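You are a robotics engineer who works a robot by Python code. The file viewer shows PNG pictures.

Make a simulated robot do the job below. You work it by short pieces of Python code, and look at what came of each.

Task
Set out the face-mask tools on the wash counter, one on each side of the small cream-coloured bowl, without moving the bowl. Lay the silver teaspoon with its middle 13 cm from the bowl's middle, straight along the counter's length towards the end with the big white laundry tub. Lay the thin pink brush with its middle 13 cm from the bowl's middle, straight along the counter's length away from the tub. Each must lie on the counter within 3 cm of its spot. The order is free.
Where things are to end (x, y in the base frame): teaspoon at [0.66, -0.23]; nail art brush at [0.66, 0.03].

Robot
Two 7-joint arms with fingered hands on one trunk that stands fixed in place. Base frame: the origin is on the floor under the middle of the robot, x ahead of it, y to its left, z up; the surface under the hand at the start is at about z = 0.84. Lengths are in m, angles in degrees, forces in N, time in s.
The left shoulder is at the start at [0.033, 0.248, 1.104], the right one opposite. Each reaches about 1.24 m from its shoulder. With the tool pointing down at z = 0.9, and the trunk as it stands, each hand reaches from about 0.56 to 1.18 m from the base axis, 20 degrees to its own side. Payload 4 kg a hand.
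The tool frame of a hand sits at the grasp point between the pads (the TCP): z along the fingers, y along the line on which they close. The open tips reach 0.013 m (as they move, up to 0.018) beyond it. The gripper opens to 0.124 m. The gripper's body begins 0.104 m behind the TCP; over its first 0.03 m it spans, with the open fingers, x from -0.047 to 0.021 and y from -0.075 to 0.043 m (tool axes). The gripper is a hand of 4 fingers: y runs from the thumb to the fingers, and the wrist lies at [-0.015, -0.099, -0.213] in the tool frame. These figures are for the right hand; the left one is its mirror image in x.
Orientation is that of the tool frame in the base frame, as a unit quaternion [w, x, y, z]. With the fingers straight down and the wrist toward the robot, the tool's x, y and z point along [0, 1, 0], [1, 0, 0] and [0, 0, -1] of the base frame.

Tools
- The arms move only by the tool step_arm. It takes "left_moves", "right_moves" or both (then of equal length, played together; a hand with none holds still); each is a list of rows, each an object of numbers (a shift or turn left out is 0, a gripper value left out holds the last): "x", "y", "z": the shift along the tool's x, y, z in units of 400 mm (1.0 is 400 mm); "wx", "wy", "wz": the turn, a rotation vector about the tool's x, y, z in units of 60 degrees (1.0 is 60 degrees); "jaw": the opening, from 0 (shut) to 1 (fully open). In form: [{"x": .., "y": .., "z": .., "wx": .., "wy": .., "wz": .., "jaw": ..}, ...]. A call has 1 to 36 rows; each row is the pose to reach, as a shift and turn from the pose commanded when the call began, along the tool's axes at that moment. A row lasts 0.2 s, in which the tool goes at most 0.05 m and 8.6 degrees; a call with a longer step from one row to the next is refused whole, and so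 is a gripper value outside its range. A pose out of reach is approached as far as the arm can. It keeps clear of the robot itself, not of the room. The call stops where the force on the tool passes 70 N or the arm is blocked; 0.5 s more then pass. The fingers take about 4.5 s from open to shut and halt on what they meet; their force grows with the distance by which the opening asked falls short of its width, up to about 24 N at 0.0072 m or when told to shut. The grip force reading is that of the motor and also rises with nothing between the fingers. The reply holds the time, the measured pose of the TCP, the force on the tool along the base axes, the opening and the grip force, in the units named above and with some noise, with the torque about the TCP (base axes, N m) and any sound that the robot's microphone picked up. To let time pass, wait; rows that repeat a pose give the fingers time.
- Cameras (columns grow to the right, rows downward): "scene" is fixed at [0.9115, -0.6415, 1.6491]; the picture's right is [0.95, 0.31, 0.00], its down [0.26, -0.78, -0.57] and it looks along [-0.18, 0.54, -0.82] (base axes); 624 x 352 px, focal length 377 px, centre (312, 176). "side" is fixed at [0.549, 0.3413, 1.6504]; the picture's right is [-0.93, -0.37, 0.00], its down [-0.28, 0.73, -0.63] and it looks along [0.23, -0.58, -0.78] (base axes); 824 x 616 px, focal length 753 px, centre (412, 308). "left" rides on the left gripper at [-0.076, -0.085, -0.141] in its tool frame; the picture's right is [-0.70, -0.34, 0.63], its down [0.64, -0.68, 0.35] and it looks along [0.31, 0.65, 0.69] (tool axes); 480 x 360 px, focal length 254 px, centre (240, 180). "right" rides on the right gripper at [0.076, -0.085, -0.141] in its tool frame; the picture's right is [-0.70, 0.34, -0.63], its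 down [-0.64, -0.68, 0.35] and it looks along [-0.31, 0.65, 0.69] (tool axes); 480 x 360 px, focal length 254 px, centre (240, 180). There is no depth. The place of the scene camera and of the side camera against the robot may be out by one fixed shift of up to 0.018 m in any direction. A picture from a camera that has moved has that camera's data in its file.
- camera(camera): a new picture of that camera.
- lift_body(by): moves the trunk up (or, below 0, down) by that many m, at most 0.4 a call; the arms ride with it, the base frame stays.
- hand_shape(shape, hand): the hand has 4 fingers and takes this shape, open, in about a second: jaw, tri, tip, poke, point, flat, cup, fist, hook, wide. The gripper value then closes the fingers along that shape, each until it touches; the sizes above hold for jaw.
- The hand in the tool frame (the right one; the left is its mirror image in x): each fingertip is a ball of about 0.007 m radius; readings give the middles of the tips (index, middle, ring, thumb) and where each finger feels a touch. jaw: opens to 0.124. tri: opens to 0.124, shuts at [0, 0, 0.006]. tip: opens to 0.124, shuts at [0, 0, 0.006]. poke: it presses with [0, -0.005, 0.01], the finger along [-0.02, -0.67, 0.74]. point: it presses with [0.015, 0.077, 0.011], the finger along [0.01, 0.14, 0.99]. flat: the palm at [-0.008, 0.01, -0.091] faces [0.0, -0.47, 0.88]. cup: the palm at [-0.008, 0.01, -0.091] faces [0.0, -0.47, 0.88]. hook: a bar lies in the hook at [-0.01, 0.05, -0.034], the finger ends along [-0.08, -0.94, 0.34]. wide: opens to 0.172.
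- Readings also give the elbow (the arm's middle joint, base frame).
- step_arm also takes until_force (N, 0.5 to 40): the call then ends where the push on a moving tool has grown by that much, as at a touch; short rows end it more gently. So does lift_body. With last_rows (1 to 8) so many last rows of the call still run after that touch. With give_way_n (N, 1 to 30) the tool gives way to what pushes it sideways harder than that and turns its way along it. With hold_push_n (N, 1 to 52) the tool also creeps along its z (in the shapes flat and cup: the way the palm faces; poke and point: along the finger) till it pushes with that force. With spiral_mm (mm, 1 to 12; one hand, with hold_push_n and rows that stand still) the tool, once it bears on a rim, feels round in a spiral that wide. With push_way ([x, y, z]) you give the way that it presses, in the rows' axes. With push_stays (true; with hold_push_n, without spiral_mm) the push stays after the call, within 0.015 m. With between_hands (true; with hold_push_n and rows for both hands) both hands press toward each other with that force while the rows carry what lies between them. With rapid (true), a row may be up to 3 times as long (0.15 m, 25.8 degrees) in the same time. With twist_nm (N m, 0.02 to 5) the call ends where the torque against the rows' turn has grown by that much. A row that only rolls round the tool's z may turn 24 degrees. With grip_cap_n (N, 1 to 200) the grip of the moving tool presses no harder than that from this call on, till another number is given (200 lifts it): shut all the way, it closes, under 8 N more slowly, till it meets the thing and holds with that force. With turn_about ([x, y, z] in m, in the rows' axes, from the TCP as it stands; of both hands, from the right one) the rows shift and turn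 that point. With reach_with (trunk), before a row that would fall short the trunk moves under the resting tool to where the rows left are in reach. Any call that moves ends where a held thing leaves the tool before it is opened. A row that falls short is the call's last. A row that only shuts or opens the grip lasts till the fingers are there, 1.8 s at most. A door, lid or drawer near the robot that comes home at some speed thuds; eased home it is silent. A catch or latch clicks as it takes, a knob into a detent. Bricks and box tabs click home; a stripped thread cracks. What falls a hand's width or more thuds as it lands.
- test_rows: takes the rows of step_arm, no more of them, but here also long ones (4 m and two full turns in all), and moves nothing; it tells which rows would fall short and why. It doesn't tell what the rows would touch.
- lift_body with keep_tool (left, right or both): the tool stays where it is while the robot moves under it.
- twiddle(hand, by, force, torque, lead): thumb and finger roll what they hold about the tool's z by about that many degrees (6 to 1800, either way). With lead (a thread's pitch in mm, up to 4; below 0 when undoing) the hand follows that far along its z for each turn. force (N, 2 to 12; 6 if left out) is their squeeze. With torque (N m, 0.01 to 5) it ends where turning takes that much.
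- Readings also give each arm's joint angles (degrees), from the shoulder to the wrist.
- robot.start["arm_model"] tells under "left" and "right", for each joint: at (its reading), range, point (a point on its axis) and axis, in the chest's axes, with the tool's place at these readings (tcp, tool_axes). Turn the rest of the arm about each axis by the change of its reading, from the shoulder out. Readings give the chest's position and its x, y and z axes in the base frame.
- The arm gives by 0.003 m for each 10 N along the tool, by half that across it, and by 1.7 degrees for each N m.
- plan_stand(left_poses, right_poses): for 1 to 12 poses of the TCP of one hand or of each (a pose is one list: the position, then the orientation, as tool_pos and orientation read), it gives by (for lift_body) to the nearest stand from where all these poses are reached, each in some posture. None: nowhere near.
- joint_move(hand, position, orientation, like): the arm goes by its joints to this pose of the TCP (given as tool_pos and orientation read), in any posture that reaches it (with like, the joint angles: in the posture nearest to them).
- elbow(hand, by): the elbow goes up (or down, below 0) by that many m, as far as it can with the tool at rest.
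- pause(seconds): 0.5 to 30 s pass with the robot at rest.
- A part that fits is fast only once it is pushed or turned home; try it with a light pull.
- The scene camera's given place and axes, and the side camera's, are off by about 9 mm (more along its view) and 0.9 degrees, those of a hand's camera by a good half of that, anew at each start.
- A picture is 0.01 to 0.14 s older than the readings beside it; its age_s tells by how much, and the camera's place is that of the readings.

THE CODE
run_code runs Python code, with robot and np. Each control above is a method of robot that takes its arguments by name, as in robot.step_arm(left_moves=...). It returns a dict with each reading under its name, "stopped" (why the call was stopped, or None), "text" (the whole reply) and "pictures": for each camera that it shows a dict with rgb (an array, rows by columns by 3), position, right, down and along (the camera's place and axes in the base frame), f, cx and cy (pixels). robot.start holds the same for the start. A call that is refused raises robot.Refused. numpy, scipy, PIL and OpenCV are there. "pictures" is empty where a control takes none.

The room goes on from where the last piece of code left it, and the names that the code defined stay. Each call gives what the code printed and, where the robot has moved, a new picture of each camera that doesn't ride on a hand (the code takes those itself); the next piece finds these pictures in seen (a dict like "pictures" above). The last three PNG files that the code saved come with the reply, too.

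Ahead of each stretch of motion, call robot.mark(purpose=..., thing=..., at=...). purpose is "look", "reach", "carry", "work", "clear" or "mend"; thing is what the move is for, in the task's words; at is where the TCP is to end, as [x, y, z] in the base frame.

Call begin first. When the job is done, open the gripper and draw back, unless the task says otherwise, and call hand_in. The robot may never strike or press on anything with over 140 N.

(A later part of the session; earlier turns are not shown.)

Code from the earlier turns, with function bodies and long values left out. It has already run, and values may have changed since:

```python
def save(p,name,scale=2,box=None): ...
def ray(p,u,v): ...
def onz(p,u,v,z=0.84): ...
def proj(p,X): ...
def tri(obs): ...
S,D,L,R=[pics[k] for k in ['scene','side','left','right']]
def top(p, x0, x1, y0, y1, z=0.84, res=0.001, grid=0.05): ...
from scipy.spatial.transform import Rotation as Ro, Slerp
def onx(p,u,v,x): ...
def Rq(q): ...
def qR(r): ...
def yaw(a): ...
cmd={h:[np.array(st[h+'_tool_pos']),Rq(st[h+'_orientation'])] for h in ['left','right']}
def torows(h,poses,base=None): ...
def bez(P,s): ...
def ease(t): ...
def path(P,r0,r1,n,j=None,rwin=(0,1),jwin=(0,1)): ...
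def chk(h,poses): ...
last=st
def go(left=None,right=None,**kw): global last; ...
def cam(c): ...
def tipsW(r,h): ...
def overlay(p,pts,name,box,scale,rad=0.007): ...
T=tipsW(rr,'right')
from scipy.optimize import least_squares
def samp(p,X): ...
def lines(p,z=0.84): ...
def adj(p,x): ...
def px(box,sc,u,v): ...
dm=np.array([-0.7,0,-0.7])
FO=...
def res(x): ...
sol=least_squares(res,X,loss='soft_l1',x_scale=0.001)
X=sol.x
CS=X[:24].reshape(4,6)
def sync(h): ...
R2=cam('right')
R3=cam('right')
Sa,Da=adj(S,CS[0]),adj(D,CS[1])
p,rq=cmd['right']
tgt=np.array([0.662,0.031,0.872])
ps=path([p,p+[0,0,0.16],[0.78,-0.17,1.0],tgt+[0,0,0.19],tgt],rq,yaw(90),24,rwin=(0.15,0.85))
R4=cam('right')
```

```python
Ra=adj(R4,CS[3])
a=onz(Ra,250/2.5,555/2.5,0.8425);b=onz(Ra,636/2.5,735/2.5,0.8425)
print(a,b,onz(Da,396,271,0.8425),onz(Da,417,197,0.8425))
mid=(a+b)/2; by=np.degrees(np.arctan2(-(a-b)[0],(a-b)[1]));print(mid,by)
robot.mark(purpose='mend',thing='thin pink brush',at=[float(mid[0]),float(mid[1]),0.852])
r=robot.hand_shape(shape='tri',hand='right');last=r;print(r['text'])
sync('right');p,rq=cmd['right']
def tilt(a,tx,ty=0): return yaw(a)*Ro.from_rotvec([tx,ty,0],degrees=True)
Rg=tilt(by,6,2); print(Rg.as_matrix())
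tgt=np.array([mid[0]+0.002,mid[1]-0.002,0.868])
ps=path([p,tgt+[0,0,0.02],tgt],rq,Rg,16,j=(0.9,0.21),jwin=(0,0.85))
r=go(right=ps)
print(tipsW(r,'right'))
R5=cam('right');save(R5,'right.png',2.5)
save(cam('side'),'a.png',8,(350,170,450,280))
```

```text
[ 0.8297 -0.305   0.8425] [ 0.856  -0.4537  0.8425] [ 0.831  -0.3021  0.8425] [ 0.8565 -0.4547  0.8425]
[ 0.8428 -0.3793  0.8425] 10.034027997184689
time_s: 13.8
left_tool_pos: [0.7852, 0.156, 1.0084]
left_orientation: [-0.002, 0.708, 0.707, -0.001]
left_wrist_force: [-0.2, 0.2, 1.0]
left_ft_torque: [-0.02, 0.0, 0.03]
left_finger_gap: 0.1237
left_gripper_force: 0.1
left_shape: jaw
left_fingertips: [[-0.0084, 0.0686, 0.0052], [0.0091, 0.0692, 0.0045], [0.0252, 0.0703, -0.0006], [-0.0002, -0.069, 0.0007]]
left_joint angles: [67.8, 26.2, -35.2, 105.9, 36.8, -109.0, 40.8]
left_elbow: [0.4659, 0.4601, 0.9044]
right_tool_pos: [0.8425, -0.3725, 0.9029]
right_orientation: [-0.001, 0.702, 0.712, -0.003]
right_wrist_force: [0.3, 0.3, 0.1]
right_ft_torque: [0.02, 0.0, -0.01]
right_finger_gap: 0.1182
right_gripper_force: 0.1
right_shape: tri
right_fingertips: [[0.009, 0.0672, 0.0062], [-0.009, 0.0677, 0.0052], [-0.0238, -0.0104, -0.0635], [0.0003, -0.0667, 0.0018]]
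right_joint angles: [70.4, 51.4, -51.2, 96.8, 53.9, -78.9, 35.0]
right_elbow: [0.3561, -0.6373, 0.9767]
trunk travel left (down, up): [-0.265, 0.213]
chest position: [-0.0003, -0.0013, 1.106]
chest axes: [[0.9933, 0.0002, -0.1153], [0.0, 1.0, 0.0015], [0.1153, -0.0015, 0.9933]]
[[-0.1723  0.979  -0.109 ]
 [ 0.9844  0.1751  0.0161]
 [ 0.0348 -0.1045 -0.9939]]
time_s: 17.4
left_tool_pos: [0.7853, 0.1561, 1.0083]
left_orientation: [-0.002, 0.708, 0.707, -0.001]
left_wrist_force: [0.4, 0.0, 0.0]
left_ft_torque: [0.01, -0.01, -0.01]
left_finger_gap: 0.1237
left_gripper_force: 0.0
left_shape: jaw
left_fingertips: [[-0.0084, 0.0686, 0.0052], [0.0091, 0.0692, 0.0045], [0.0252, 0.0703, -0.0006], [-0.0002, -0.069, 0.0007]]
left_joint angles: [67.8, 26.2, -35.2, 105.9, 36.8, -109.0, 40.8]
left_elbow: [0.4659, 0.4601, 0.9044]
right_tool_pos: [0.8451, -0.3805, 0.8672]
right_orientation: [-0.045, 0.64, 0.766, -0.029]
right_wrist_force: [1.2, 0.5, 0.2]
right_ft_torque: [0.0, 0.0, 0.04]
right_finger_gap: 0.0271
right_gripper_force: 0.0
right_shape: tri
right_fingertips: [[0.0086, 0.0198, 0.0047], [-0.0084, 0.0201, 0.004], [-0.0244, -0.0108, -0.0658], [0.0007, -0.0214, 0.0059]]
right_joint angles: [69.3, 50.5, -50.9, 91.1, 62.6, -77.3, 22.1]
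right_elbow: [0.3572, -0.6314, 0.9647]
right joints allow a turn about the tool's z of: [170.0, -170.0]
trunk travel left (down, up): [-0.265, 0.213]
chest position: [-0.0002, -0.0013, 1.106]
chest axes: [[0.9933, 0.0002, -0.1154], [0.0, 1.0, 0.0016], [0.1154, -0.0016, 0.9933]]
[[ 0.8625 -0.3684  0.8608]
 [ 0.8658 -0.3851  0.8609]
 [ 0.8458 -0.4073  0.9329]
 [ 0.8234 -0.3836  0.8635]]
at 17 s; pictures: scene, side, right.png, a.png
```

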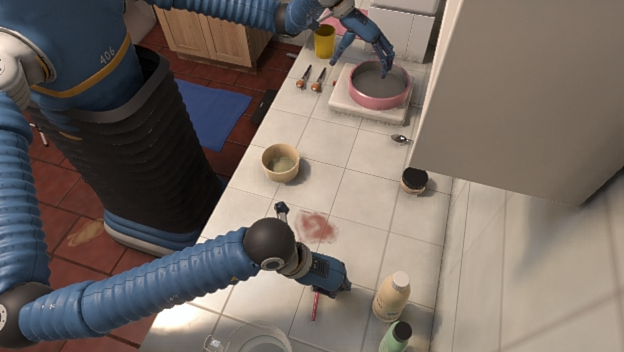

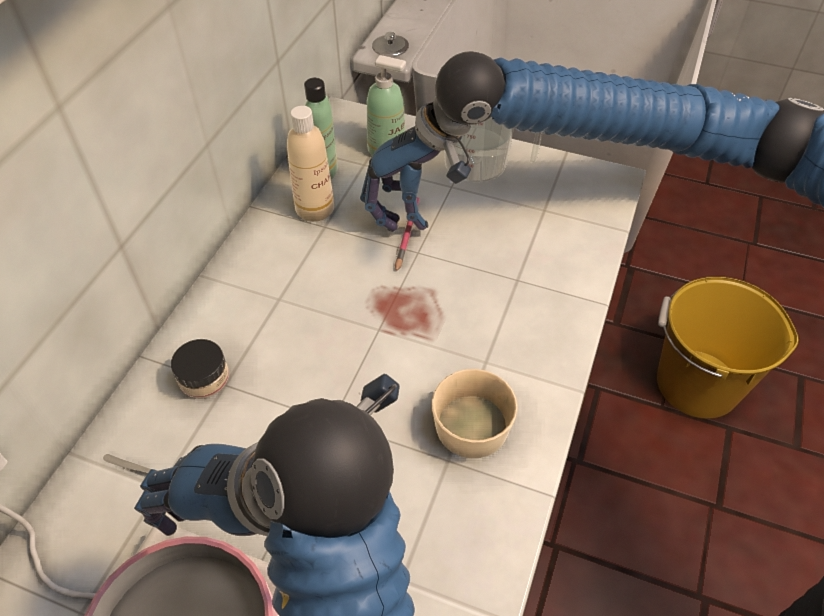

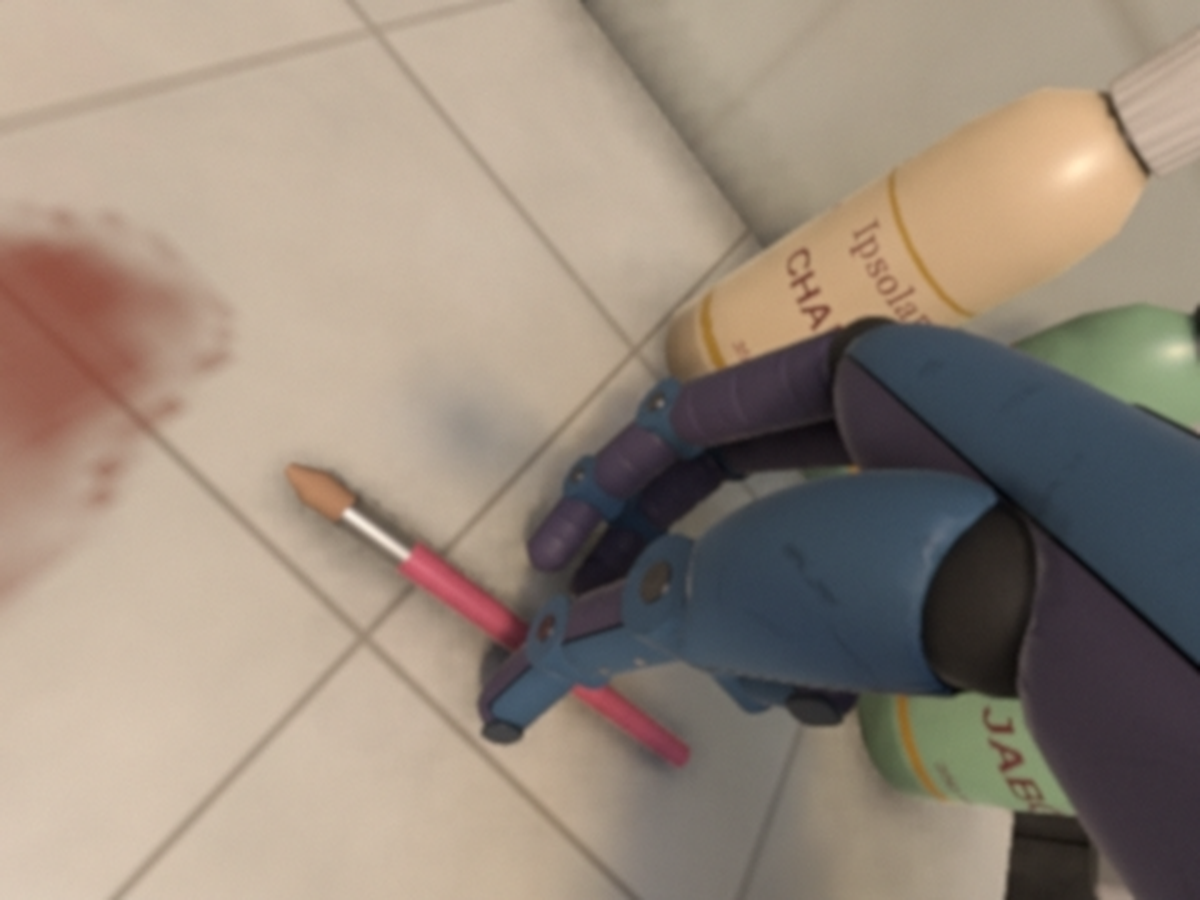

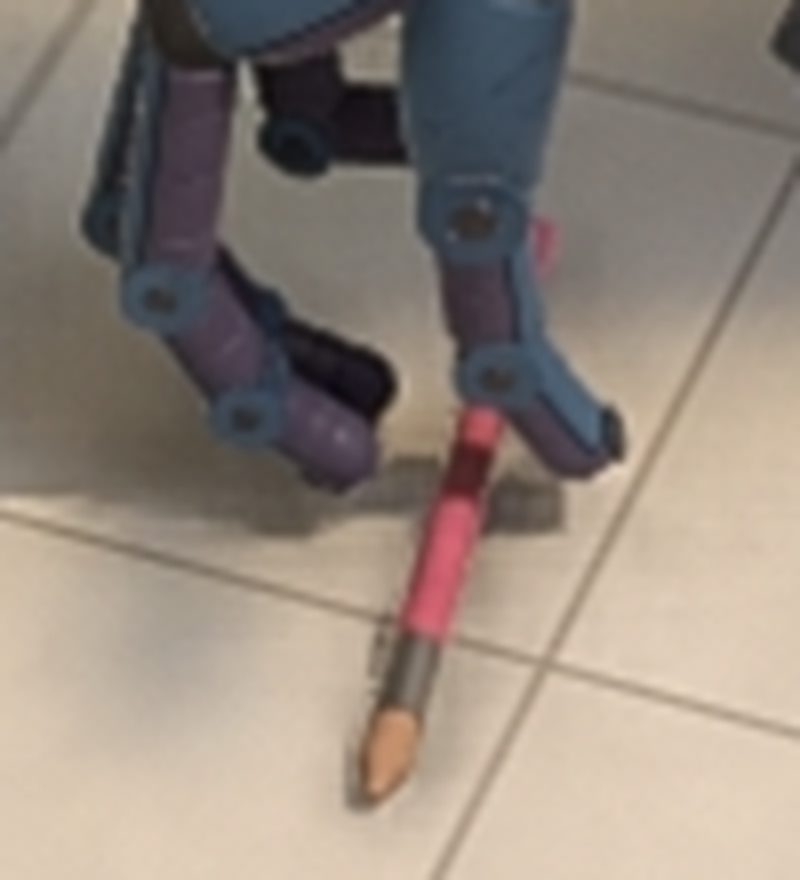

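```python
sync('right');p,rq=cmd['right']
ps=[([0.8455,-0.3805,z],rq,None) for z in [0.863,0.859,0.856,0.854,0.8525,0.851,0.8495,0.848,0.8465]]
r=go(right=ps,until_force=4)
print(tipsW(r,'right'))
sync('right');p,rq=cmd['right']
r=go(right=[(p+[0,0,-0.0003*min(i+1,4)],rq,0.0) for i in range(7)],grip_cap_n=8)
print(tipsW(r,'right'))
R6=cam('right');save(R6,'right.png',2.5)
save(cam('side'),'a.png',8,(350,170,450,280))
```

```text
time_s: 19.4
left_tool_pos: [0.7852, 0.156, 1.0083]
left_orientation: [-0.002, 0.708, 0.707, -0.001]
left_wrist_force: [0.2, 0.2, -0.6]
left_ft_torque: [0.01, 0.01, 0.01]
left_finger_gap: 0.1237
left_gripper_force: 0.1
left_shape: jaw
left_fingertips: [[-0.0084, 0.0686, 0.0052], [0.0091, 0.0692, 0.0045], [0.0252, 0.0703, -0.0006], [-0.0002, -0.069, 0.0007]]
left_joint angles: [67.8, 26.2, -35.2, 105.9, 36.7, -109.0, 40.8]
left_elbow: [0.4659, 0.4601, 0.9044]
right_tool_pos: [0.8454, -0.38, 0.8549]
right_orientation: [-0.045, 0.64, 0.767, -0.028]
right_wrist_force: [-0.1, 1.1, 2.0]
right_ft_torque: [0.02, 0.02, -0.01]
right_finger_gap: 0.0261
right_gripper_force: 0.0
right_shape: tri
right_fingertips: [[0.0092, 0.0182, 0.0052], [-0.0084, 0.0201, 0.004], [-0.0244, -0.0108, -0.0658], [0.0007, -0.0214, 0.0059]]
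right_touch: [[0.0042, 0.0202, 0.0139], -, -, -]
right_joint angles: [68.3, 50.4, -50.9, 91.0, 62.1, -76.3, 22.1]
right_elbow: [0.3546, -0.6302, 0.9584]
right joints allow a turn about the tool's z of: [170.0, -170.0]
trunk travel left (down, up): [-0.265, 0.213]
chest position: [-0.0005, -0.0012, 1.106]
chest axes: [[0.9933, 0.0002, -0.1151], [0.0, 1.0, 0.0014], [0.1151, -0.0014, 0.9933]]
stopped in row 7 (right hand): the force on the tool changed by as much as was asked; the commanded pose now lies on the row's line, as far along as the tool got
[[ 0.861  -0.3676  0.8482]
 [ 0.8661 -0.3846  0.8486]
 [ 0.8461 -0.4069  0.9206]
 [ 0.8237 -0.3831  0.8512]]
time_s: 22.0
left_tool_pos: [0.7852, 0.1561, 1.0084]
left_orientation: [-0.002, 0.708, 0.707, -0.001]
left_wrist_force: [-1.1, -0.5, 0.6]
left_mean force: [-0.14, 0.11, -0.2]
left_ft_torque: [-0.01, -0.02, 0.02]
left_finger_gap: 0.1237
left_gripper_force: 0.1
left_shape: jaw
left_fingertips: [[-0.0084, 0.0686, 0.0052], [0.0091, 0.0692, 0.0045], [0.0252, 0.0703, -0.0006], [-0.0002, -0.069, 0.0007]]
left_joint angles: [67.8, 26.2, -35.2, 105.9, 36.7, -109.0, 40.8]
left_elbow: [0.4659, 0.4601, 0.9044]
right_tool_pos: [0.8456, -0.3803, 0.8535]
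right_orientation: [-0.045, 0.64, 0.766, -0.028]
right_wrist_force: [0.3, -0.4, 4.8]
right_mean force: [0.5, 0.24, 4.15]
right_ft_torque: [0.04, -0.01, 0.01]
right_finger_gap: 0.0059
right_gripper_force: 4.9
right_shape: tri
right_fingertips: [[0.0091, 0.0094, 0.0052], [-0.0089, 0.0101, 0.0045], [-0.0232, -0.009, -0.0748], [-0.0008, -0.0091, 0.0074]]
right_touch: [[0.0078, 0.0049, 0.0082], [-0.0084, 0.0052, 0.008], -, [-0.0002, -0.0038, 0.0086]]
right_joint angles: [68.2, 50.5, -50.9, 91.1, 62.1, -76.3, 22.1]
right_elbow: [0.3539, -0.6343, 0.9588]
right joints allow a turn about the tool's z of: [170.0, -170.0]
trunk travel left (down, up): [-0.265, 0.213]
chest position: [-0.0006, -0.0011, 1.1061]
chest axes: [[0.9934, 0.0002, -0.1149], [0.0, 1.0, 0.0013], [0.1149, -0.0013, 0.9934]]
[[ 0.8527 -0.3696  0.8477]
 [ 0.8566 -0.3872  0.8477]
 [ 0.8487 -0.4058  0.928 ]
 [ 0.8361 -0.3826  0.847 ]]
at 22 s; pictures: scene, side, right.png, a.png
```

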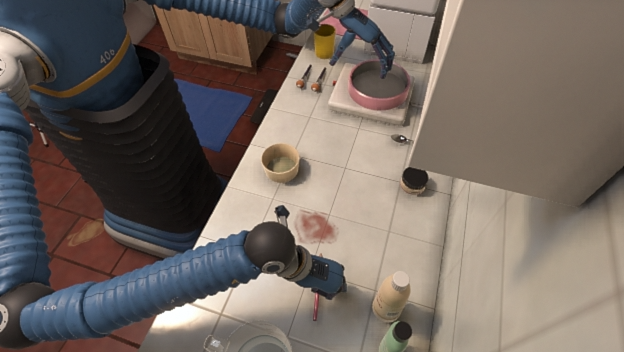

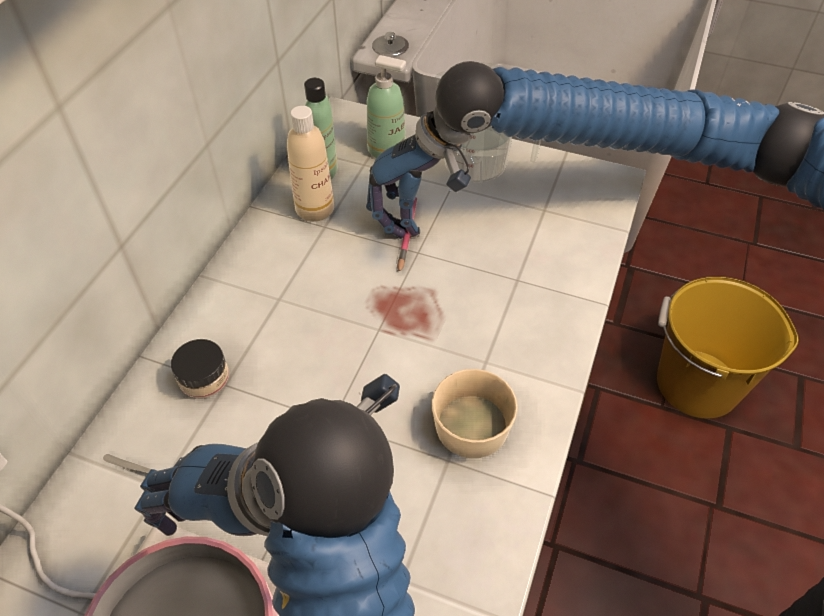

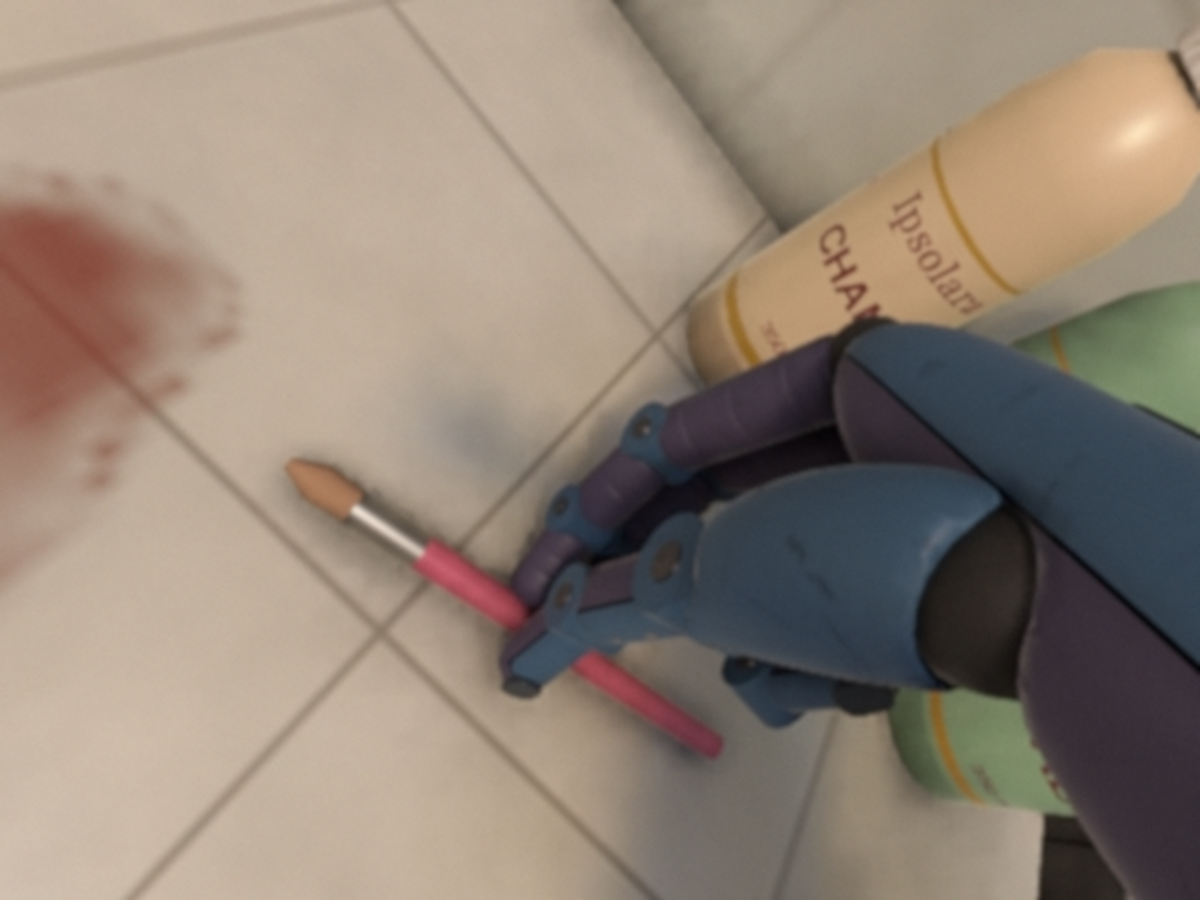

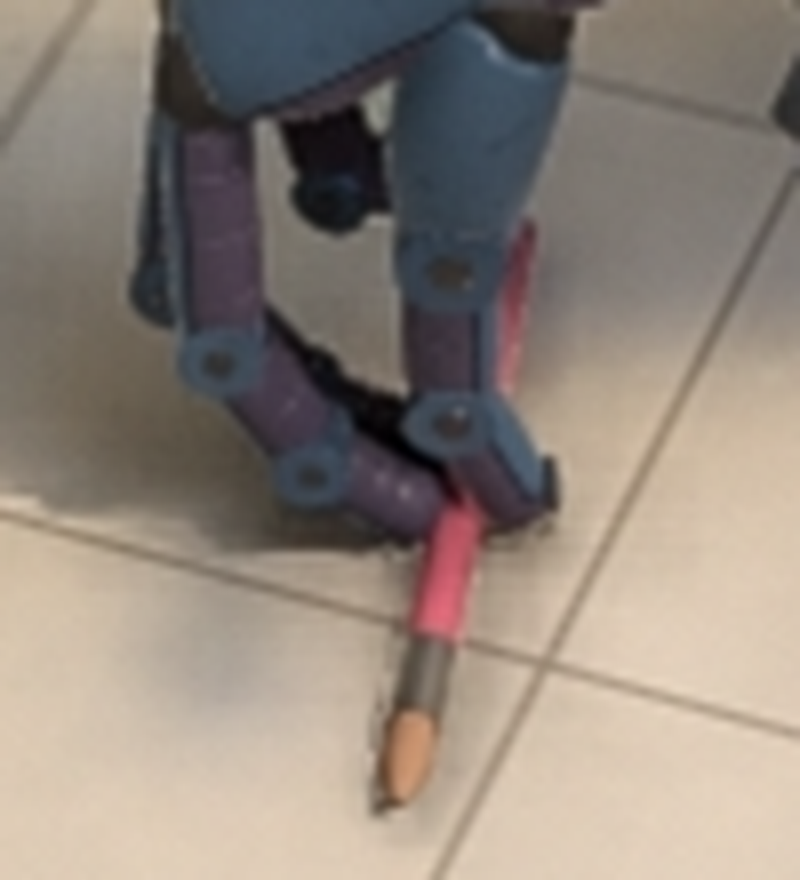

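```python
def brief(r,h):
    for k in ['tool_pos','orientation','wrist_force','finger_gap','gripper_force','fingertips','touch','elbow','joint angles']: print(k,r.get(h+'_'+k))
    print('t',r['time_s'],'stopped',r['stopped'],[l for l in r['text'].split('\n') if not l.startswith(('left','right','chest','trunk','time'))])
import io,contextlib
def goq(**kw):
    with contextlib.redirect_stdout(io.StringIO()): r=go(**kw)
    for h in ('left','right'):
        if kw.get(h): print('--',h);brief(r,h)
    return r
sync('right');p,rq=cmd['right'];pg,rg=p.copy(),rq
robot.mark(purpose='carry',thing='thin pink brush',at=[0.662,0.031,0.855])
r=goq(right=[(p+[0,0,d],rq,None) for d in [0.001,0.003,0.006,0.010,0.015]])
R7=cam('right');save(R7,'right.png',2.5)
save(cam('side'),'a.png',8,(350,170,450,280))
```

```text
-- right
tool_pos [0.8446, -0.3803, 0.8674]
orientation [-0.045, 0.64, 0.766, -0.029]
wrist_force [0.8, -0.8, 0.5]
finger_gap 0.0
gripper_force 7.8
fingertips [[0.0089, 0.0051, 0.005], [-0.0092, 0.0061, 0.004], [-0.0241, -0.0086, -0.0758], [-0.0004, -0.0036, 0.006]]
touch None
elbow [0.3567, -0.6309, 0.963]
joint angles [69.1, 50.4, -50.6, 91.2, 62.5, -77.4, 22.0]
t 23.4 stopped stopped in row 5 (right hand): the held thing left the tool; the commanded pose is now the measured one ['stopped in row 5 (right hand): the held thing left the tool; the commanded pose is now the measured one']
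at 23 s; pictures: scene, side, right.png, a.png
```

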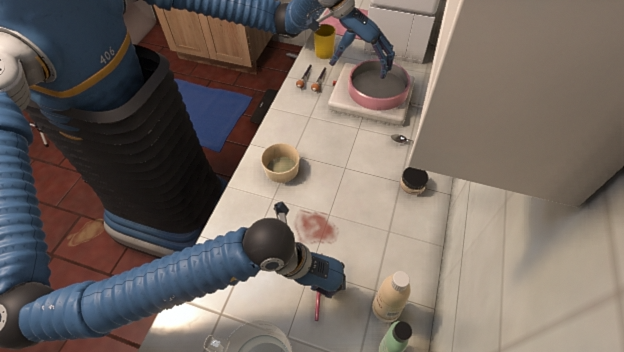

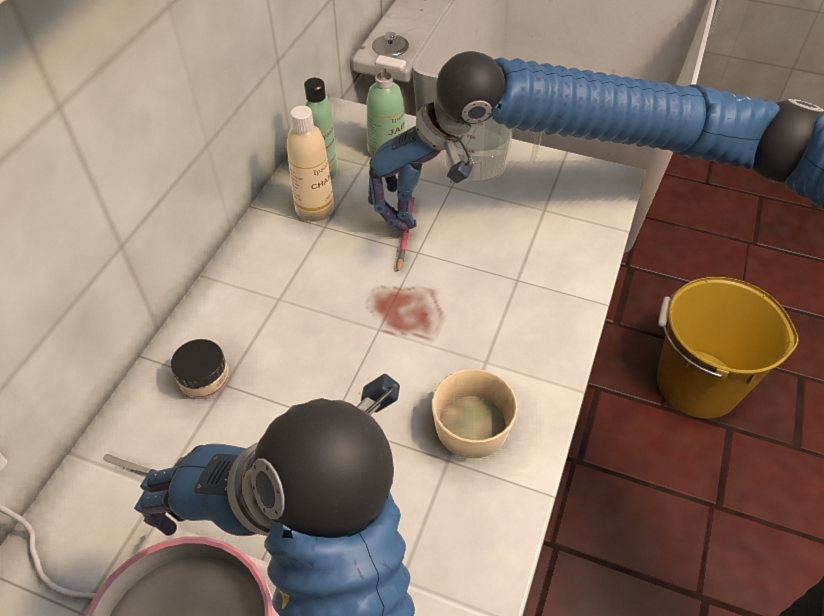

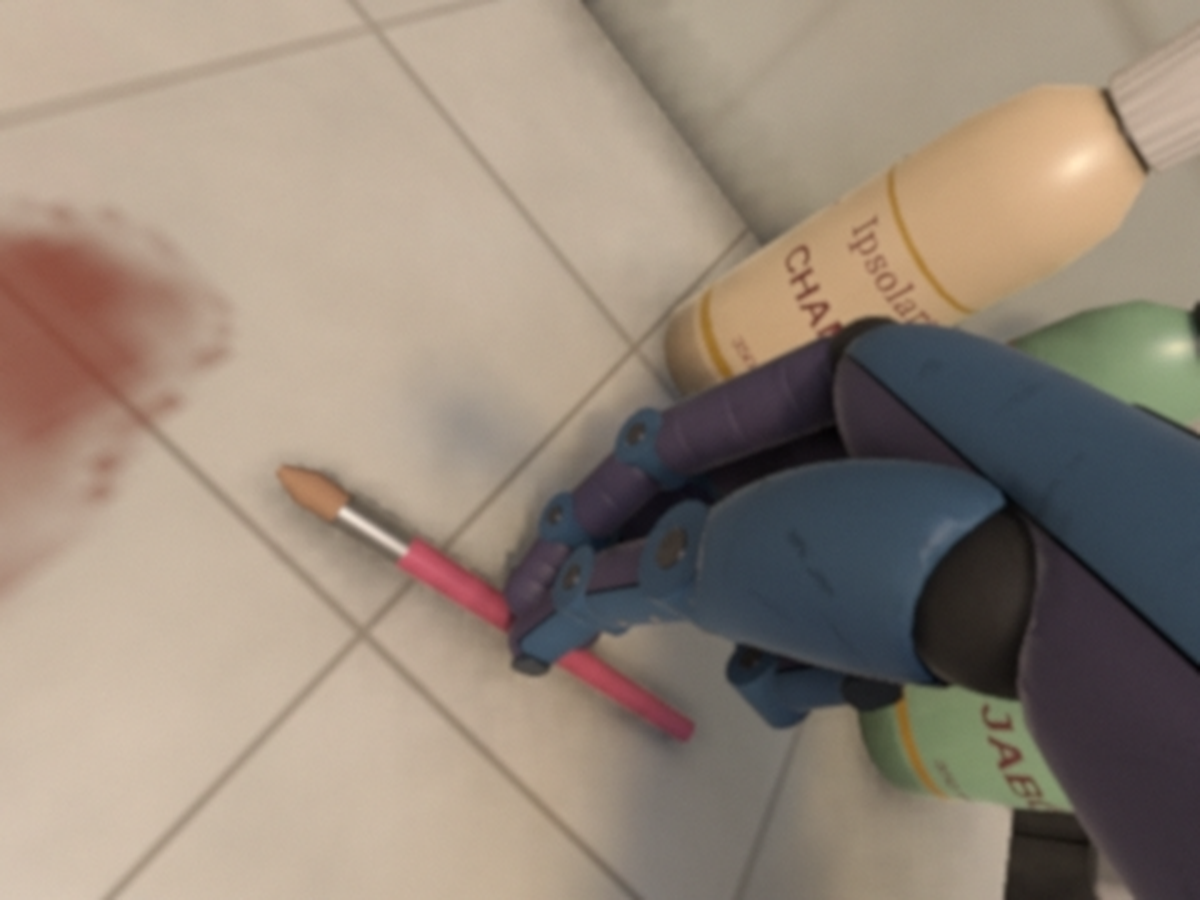

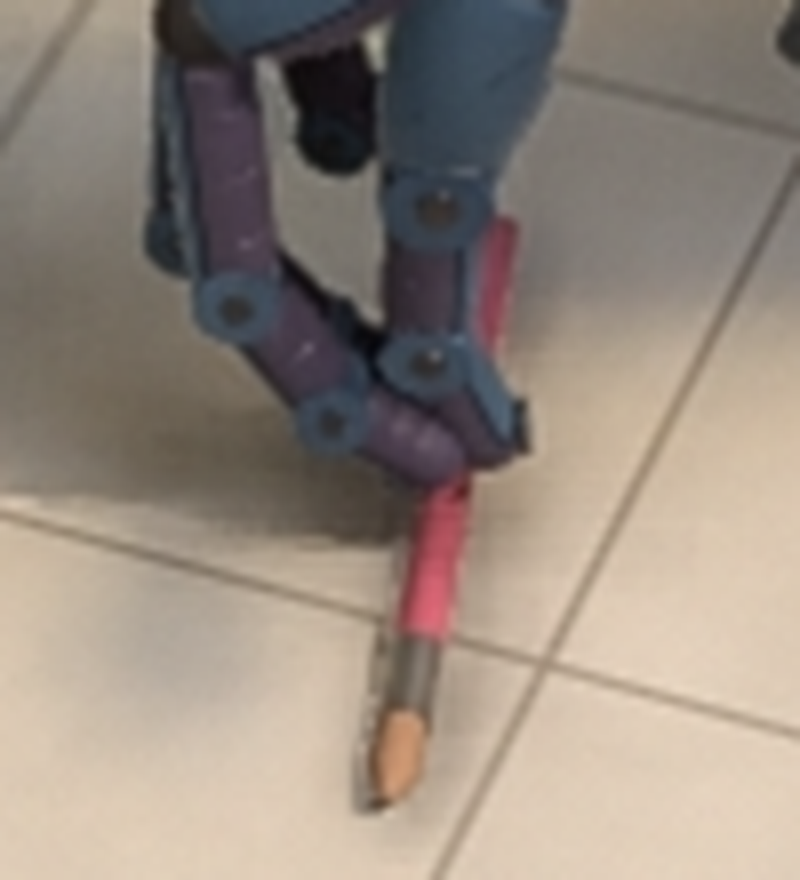

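```python
Ra=adj(R7,CS[3])
a=onz(Ra,277/2.5,471/2.5,0.8425);b=onz(Ra,692/2.5,733/2.5,0.8425)
mid=(a+b)/2; by=np.degrees(np.arctan2(-(a-b)[0],(a-b)[1]));print(a,b,mid,by)
# where the brush sat in the hand at the last grip
Ra6=adj(R6,CS[3]); a6=onz(Ra6,287/2.5,465/2.5,0.8425);b6=onz(Ra6,721/2.5,750/2.5,0.8425)
print('in tool',rg.inv().apply(a6-pg),rg.inv().apply(b6-pg))
Rg=tilt(by-2,0.5,2)
g=mid+yaw(by).apply([0.004,0.0005,0])
robot.mark(purpose='mend',thing='thin pink brush',at=[float(g[0]),float(g[1]),0.852])
sync('right');p,rq=cmd['right']
sl=Slerp([0,1],Ro.concatenate([rq,Rg]))
zs=[0.8672,0.867,0.8665,0.866,0.865,0.863,0.860,0.857,0.855,0.8535,0.852,0.8505,0.849,0.8475,0.846]
ps=[]
for i,z in enumerate(zs):
    t=min(1,(i+1)/5); ps.append((np.r_[p[:2]+(g[:2]-p[:2])*t,z],sl(t),0.18))
r=goq(right=ps,until_force=6)
print(tipsW(r,'right'))
R8=cam('right');save(R8,'right.png',2.5)
save(cam('side'),'a.png',8,(350,170,450,280))
```

```text
[ 0.8273 -0.3074  0.8425] [ 0.8628 -0.4543  0.8425] [ 0.845  -0.3808  0.8425] 13.574185303276828
in tool [ 0.0749 -0.0063  0.0142] [-0.0763 -0.0002  0.0085]
-- right
tool_pos [0.8442, -0.3801, 0.8523]
orientation [-0.015, 0.631, 0.775, 0.006]
wrist_force [-0.4, 0.0, 2.2]
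finger_gap 0.0211
gripper_force 0.0
fingertips [[0.0089, 0.0185, 0.0043], [-0.0082, 0.0178, 0.0047], [-0.0239, -0.0108, -0.0673], [0.0001, -0.0175, 0.0076]]
touch [None, None, None, [-0.0001, -0.0178, 0.0128]]
elbow [0.3392, -0.6419, 0.9508]
joint angles [65.7, 52.1, -49.4, 94.1, 60.3, -71.2, 22.1]
t 26.9 stopped stopped in row 15 (right hand): the force on the tool changed by as much as was asked; the commanded pose now lies on the row's line, as far along as the tool got ["stopped in row 15 (right hand): the force on the tool changed by as much as was asked; the commanded pose now lies on the row's line, as far along as the tool got"]
[[ 0.8604 -0.3675  0.8481]
 [ 0.8632 -0.3844  0.8472]
 [ 0.8395 -0.4076  0.9189]
 [ 0.8269 -0.3833  0.8449]]
at 27 s; pictures: scene, side, right.png, a.png
```

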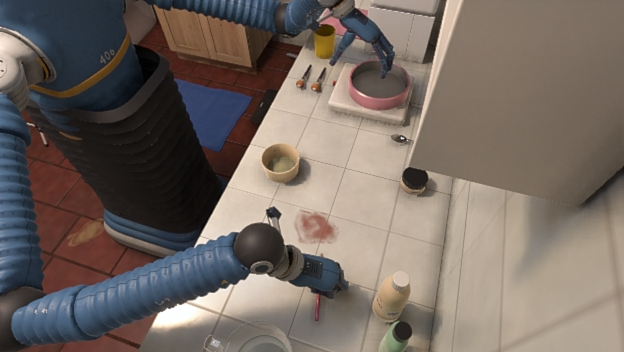

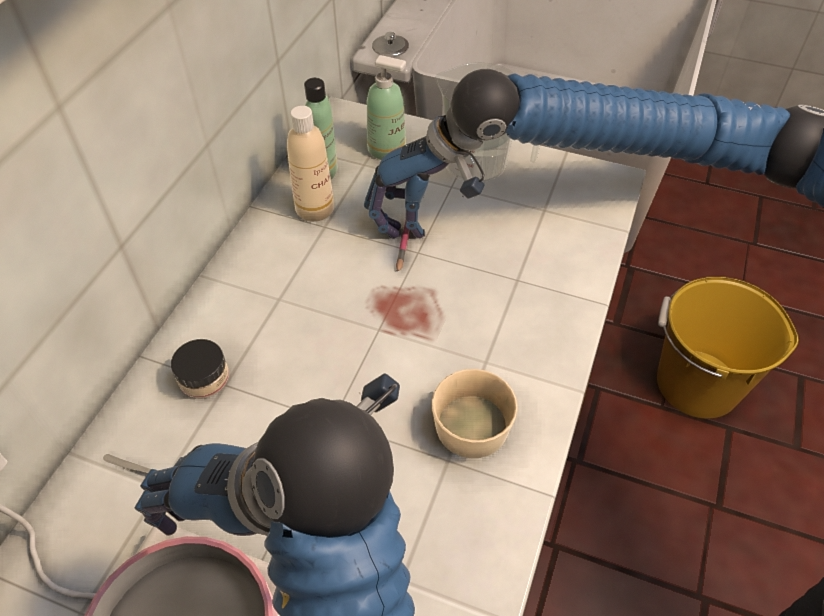

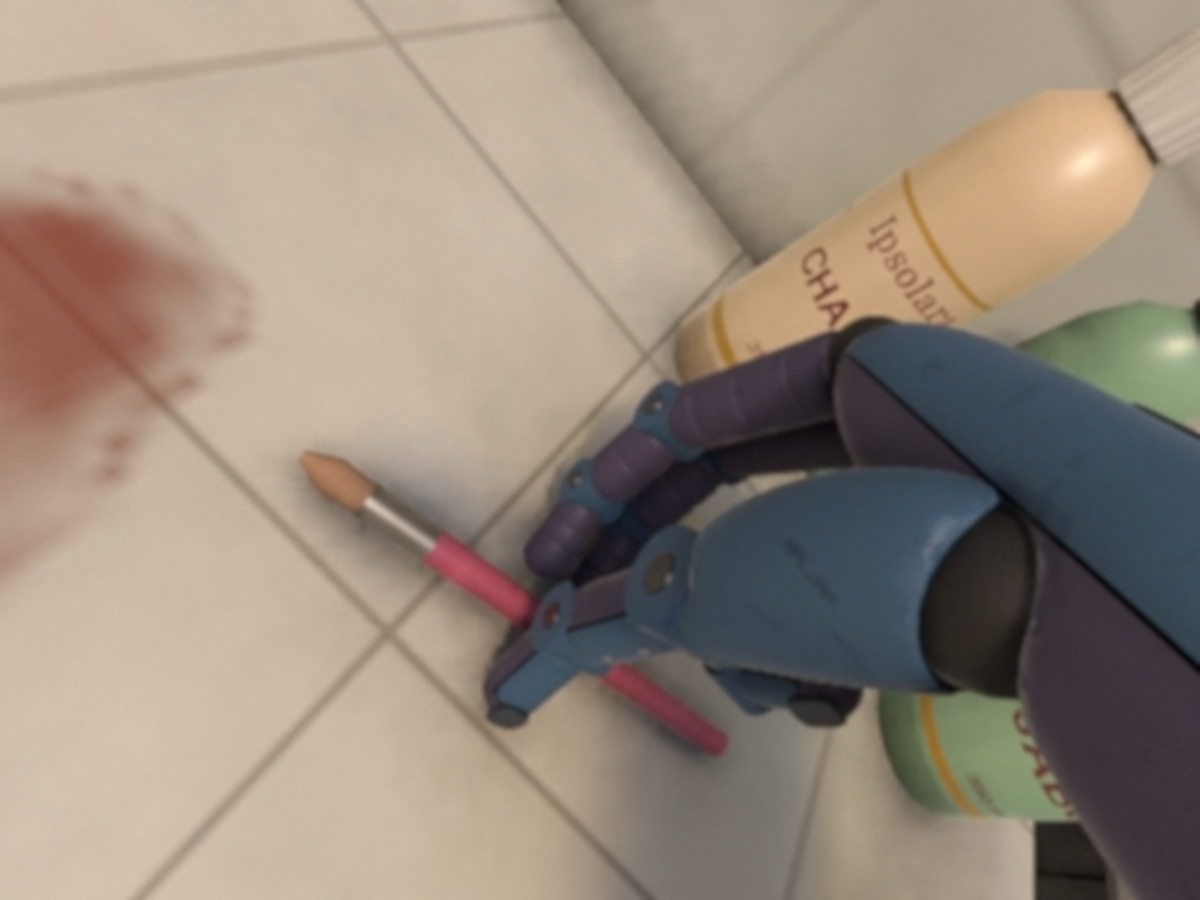

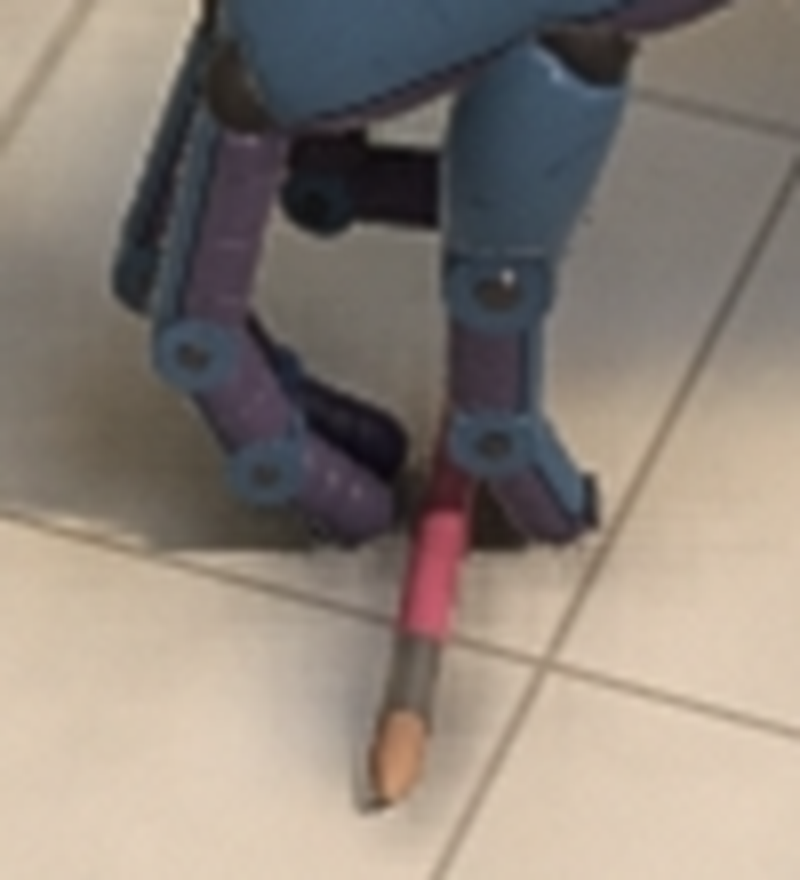

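```python
sync('right');p,rq=cmd['right']
rq2=rq*Ro.from_rotvec([1.5,0,0],degrees=True)
r=goq(right=[(p+[0,0,-0.001*min(i+1,3)],rq2,0.0) for i in range(6)],grip_cap_n=4)
print(tipsW(r,'right'),r.get('right_mean force'))
def touchW(r,h): return [None if t is None else np.round(Rq(r[h+'_orientation']).apply(t)+r[h+'_tool_pos'],4) for t in (r.get(h+'_touch') or [])]
print(touchW(r,'right'))
R9=cam('right');save(R9,'right.png',2.5)
save(cam('side'),'a.png',8,(350,170,450,280))
```

```text
-- right
tool_pos [0.8434, -0.3774, 0.8533]
orientation [-0.024, 0.631, 0.776, -0.001]
wrist_force [0.0, -1.0, 7.0]
finger_gap 0.0066
gripper_force 3.7
fingertips [[0.0096, 0.0065, 0.0035], [-0.0081, 0.0088, 0.004], [-0.024, -0.009, -0.0746], [-0.0008, -0.0131, 0.0072]]
touch [[0.0076, 0.0027, 0.0082], [-0.0103, 0.0044, 0.0086], None, [-0.0008, -0.0099, 0.0107]]
elbow [0.3441, -0.639, 0.9504]
joint angles [66.2, 51.5, -49.6, 93.3, 60.9, -72.5, 21.7]
t 28.6 stopped None []
[[ 0.8477 -0.3666  0.8499]
 [ 0.8535 -0.3834  0.8487]
 [ 0.8423 -0.4049  0.9272]
 [ 0.8305 -0.3807  0.8465]] [0.63, 0.07, 6.94]
[array([ 0.8442, -0.3692,  0.8453]), array([ 0.8495, -0.3863,  0.8442]), None, array([ 0.8335, -0.3799,  0.8429])]
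at 29 s; pictures: scene, side, right.png, a.png
```

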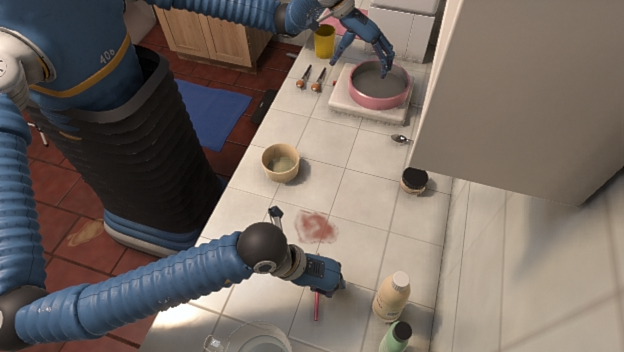

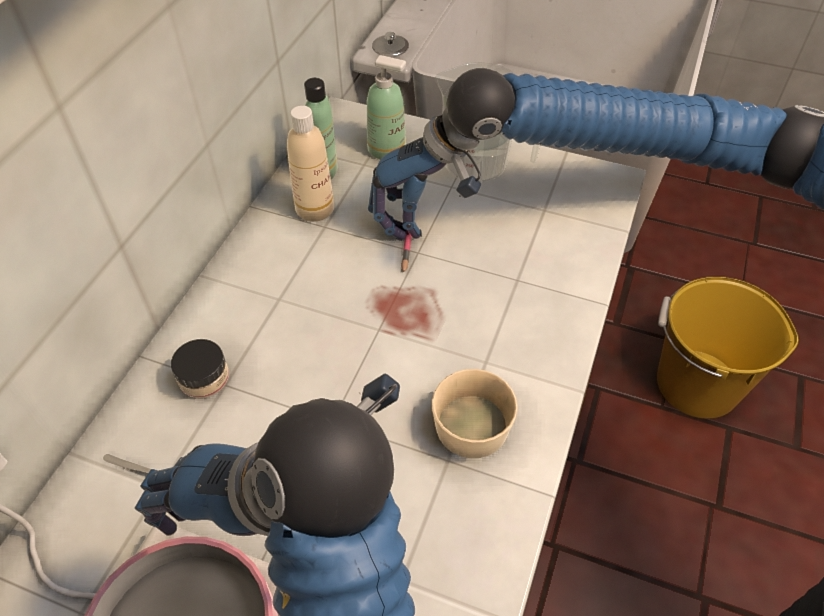

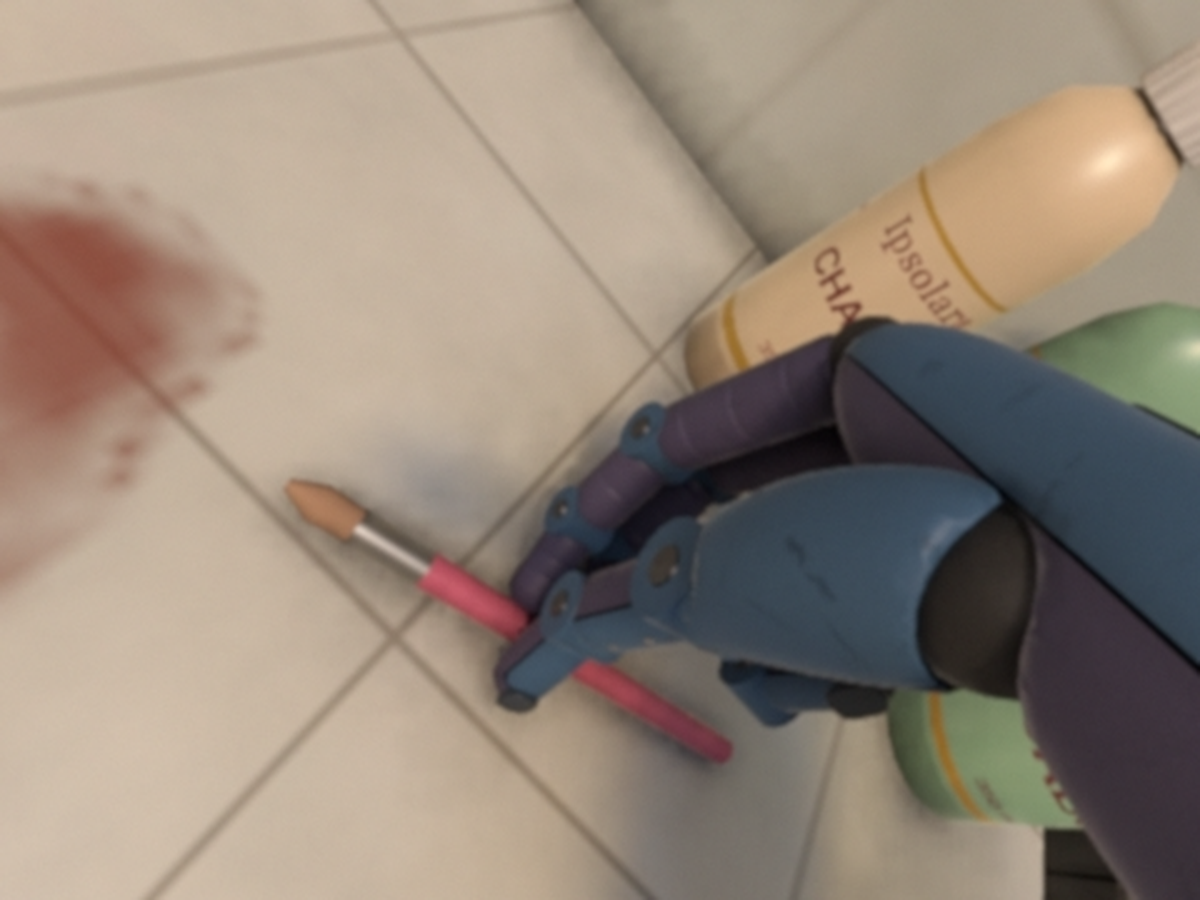

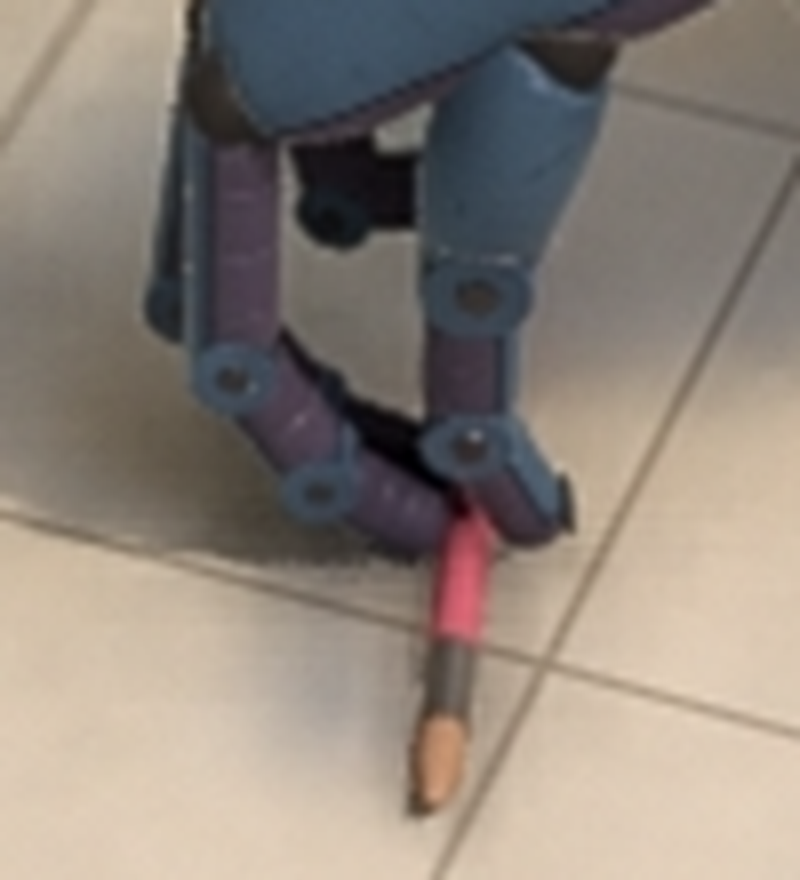

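```python
def pinkline(p):
    im=p['rgb'].astype(float); m=(im[...,0]-im[...,1]>55)&(im[...,2]>im[...,1]+3)
    m[:200]=0;m[:,:150]=0;m[:,310:]=0
    out=[]
    for sl_ in (slice(150,200),slice(245,310)):
        mm=np.zeros_like(m);mm[:,sl_]=m[:,sl_];v,u=np.nonzero(mm);out.append((round(u.mean(),2),round(v.mean(),2),len(u)))
    return out
print(pinkline(R9))
sync('right');p,rq=cmd['right'];pg,rg=p.copy(),rq
robot.mark(purpose='carry',thing='thin pink brush',at=[0.662,0.031,0.855])
r=goq(right=[(p+[0,0,d],rq,None) for d in [0.0,0.001,0.003,0.005,0.007]],grip_cap_n=1.5)
print(tipsW(r,'right'),touchW(r,'right'))
R10=cam('right');save(R10,'right.png',2.5);print(pinkline(R10))
```

```text
[(np.float64(185.0), np.float64(236.44), 413), (np.float64(262.55), np.float64(284.02), 332)]
-- right
tool_pos [0.8451, -0.3778, 0.8569]
orientation [-0.024, 0.632, 0.775, -0.002]
wrist_force [-0.5, 0.0, 0.3]
finger_gap 0.0057
gripper_force 1.6
fingertips [[0.0087, 0.0069, 0.0042], [-0.0079, 0.0082, 0.0045], [-0.0241, -0.0101, -0.0709], [-0.0011, -0.0125, 0.0074]]
touch [[0.0097, 0.0033, 0.0071], [-0.0078, 0.0029, 0.0083], None, [-0.0012, -0.0058, 0.0089]]
elbow [0.3447, -0.6388, 0.9529]
joint angles [66.5, 51.4, -49.5, 93.2, 61.1, -72.8, 21.7]
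t 30.1 stopped None []
[[ 0.8499 -0.3678  0.8528]
 [ 0.8545 -0.3838  0.8519]
 [ 0.8429 -0.4054  0.9272]
 [ 0.8328 -0.3812  0.8499]] [array([ 0.8461, -0.3674,  0.85  ]), array([ 0.8492, -0.3846,  0.8482]), None, array([ 0.8393, -0.3799,  0.8482])]
[(np.float64(185.48), np.float64(233.59), 420), (np.float64(262.09), np.float64(290.09), 336)]
at 30 s; pictures: scene, side, right.png
```

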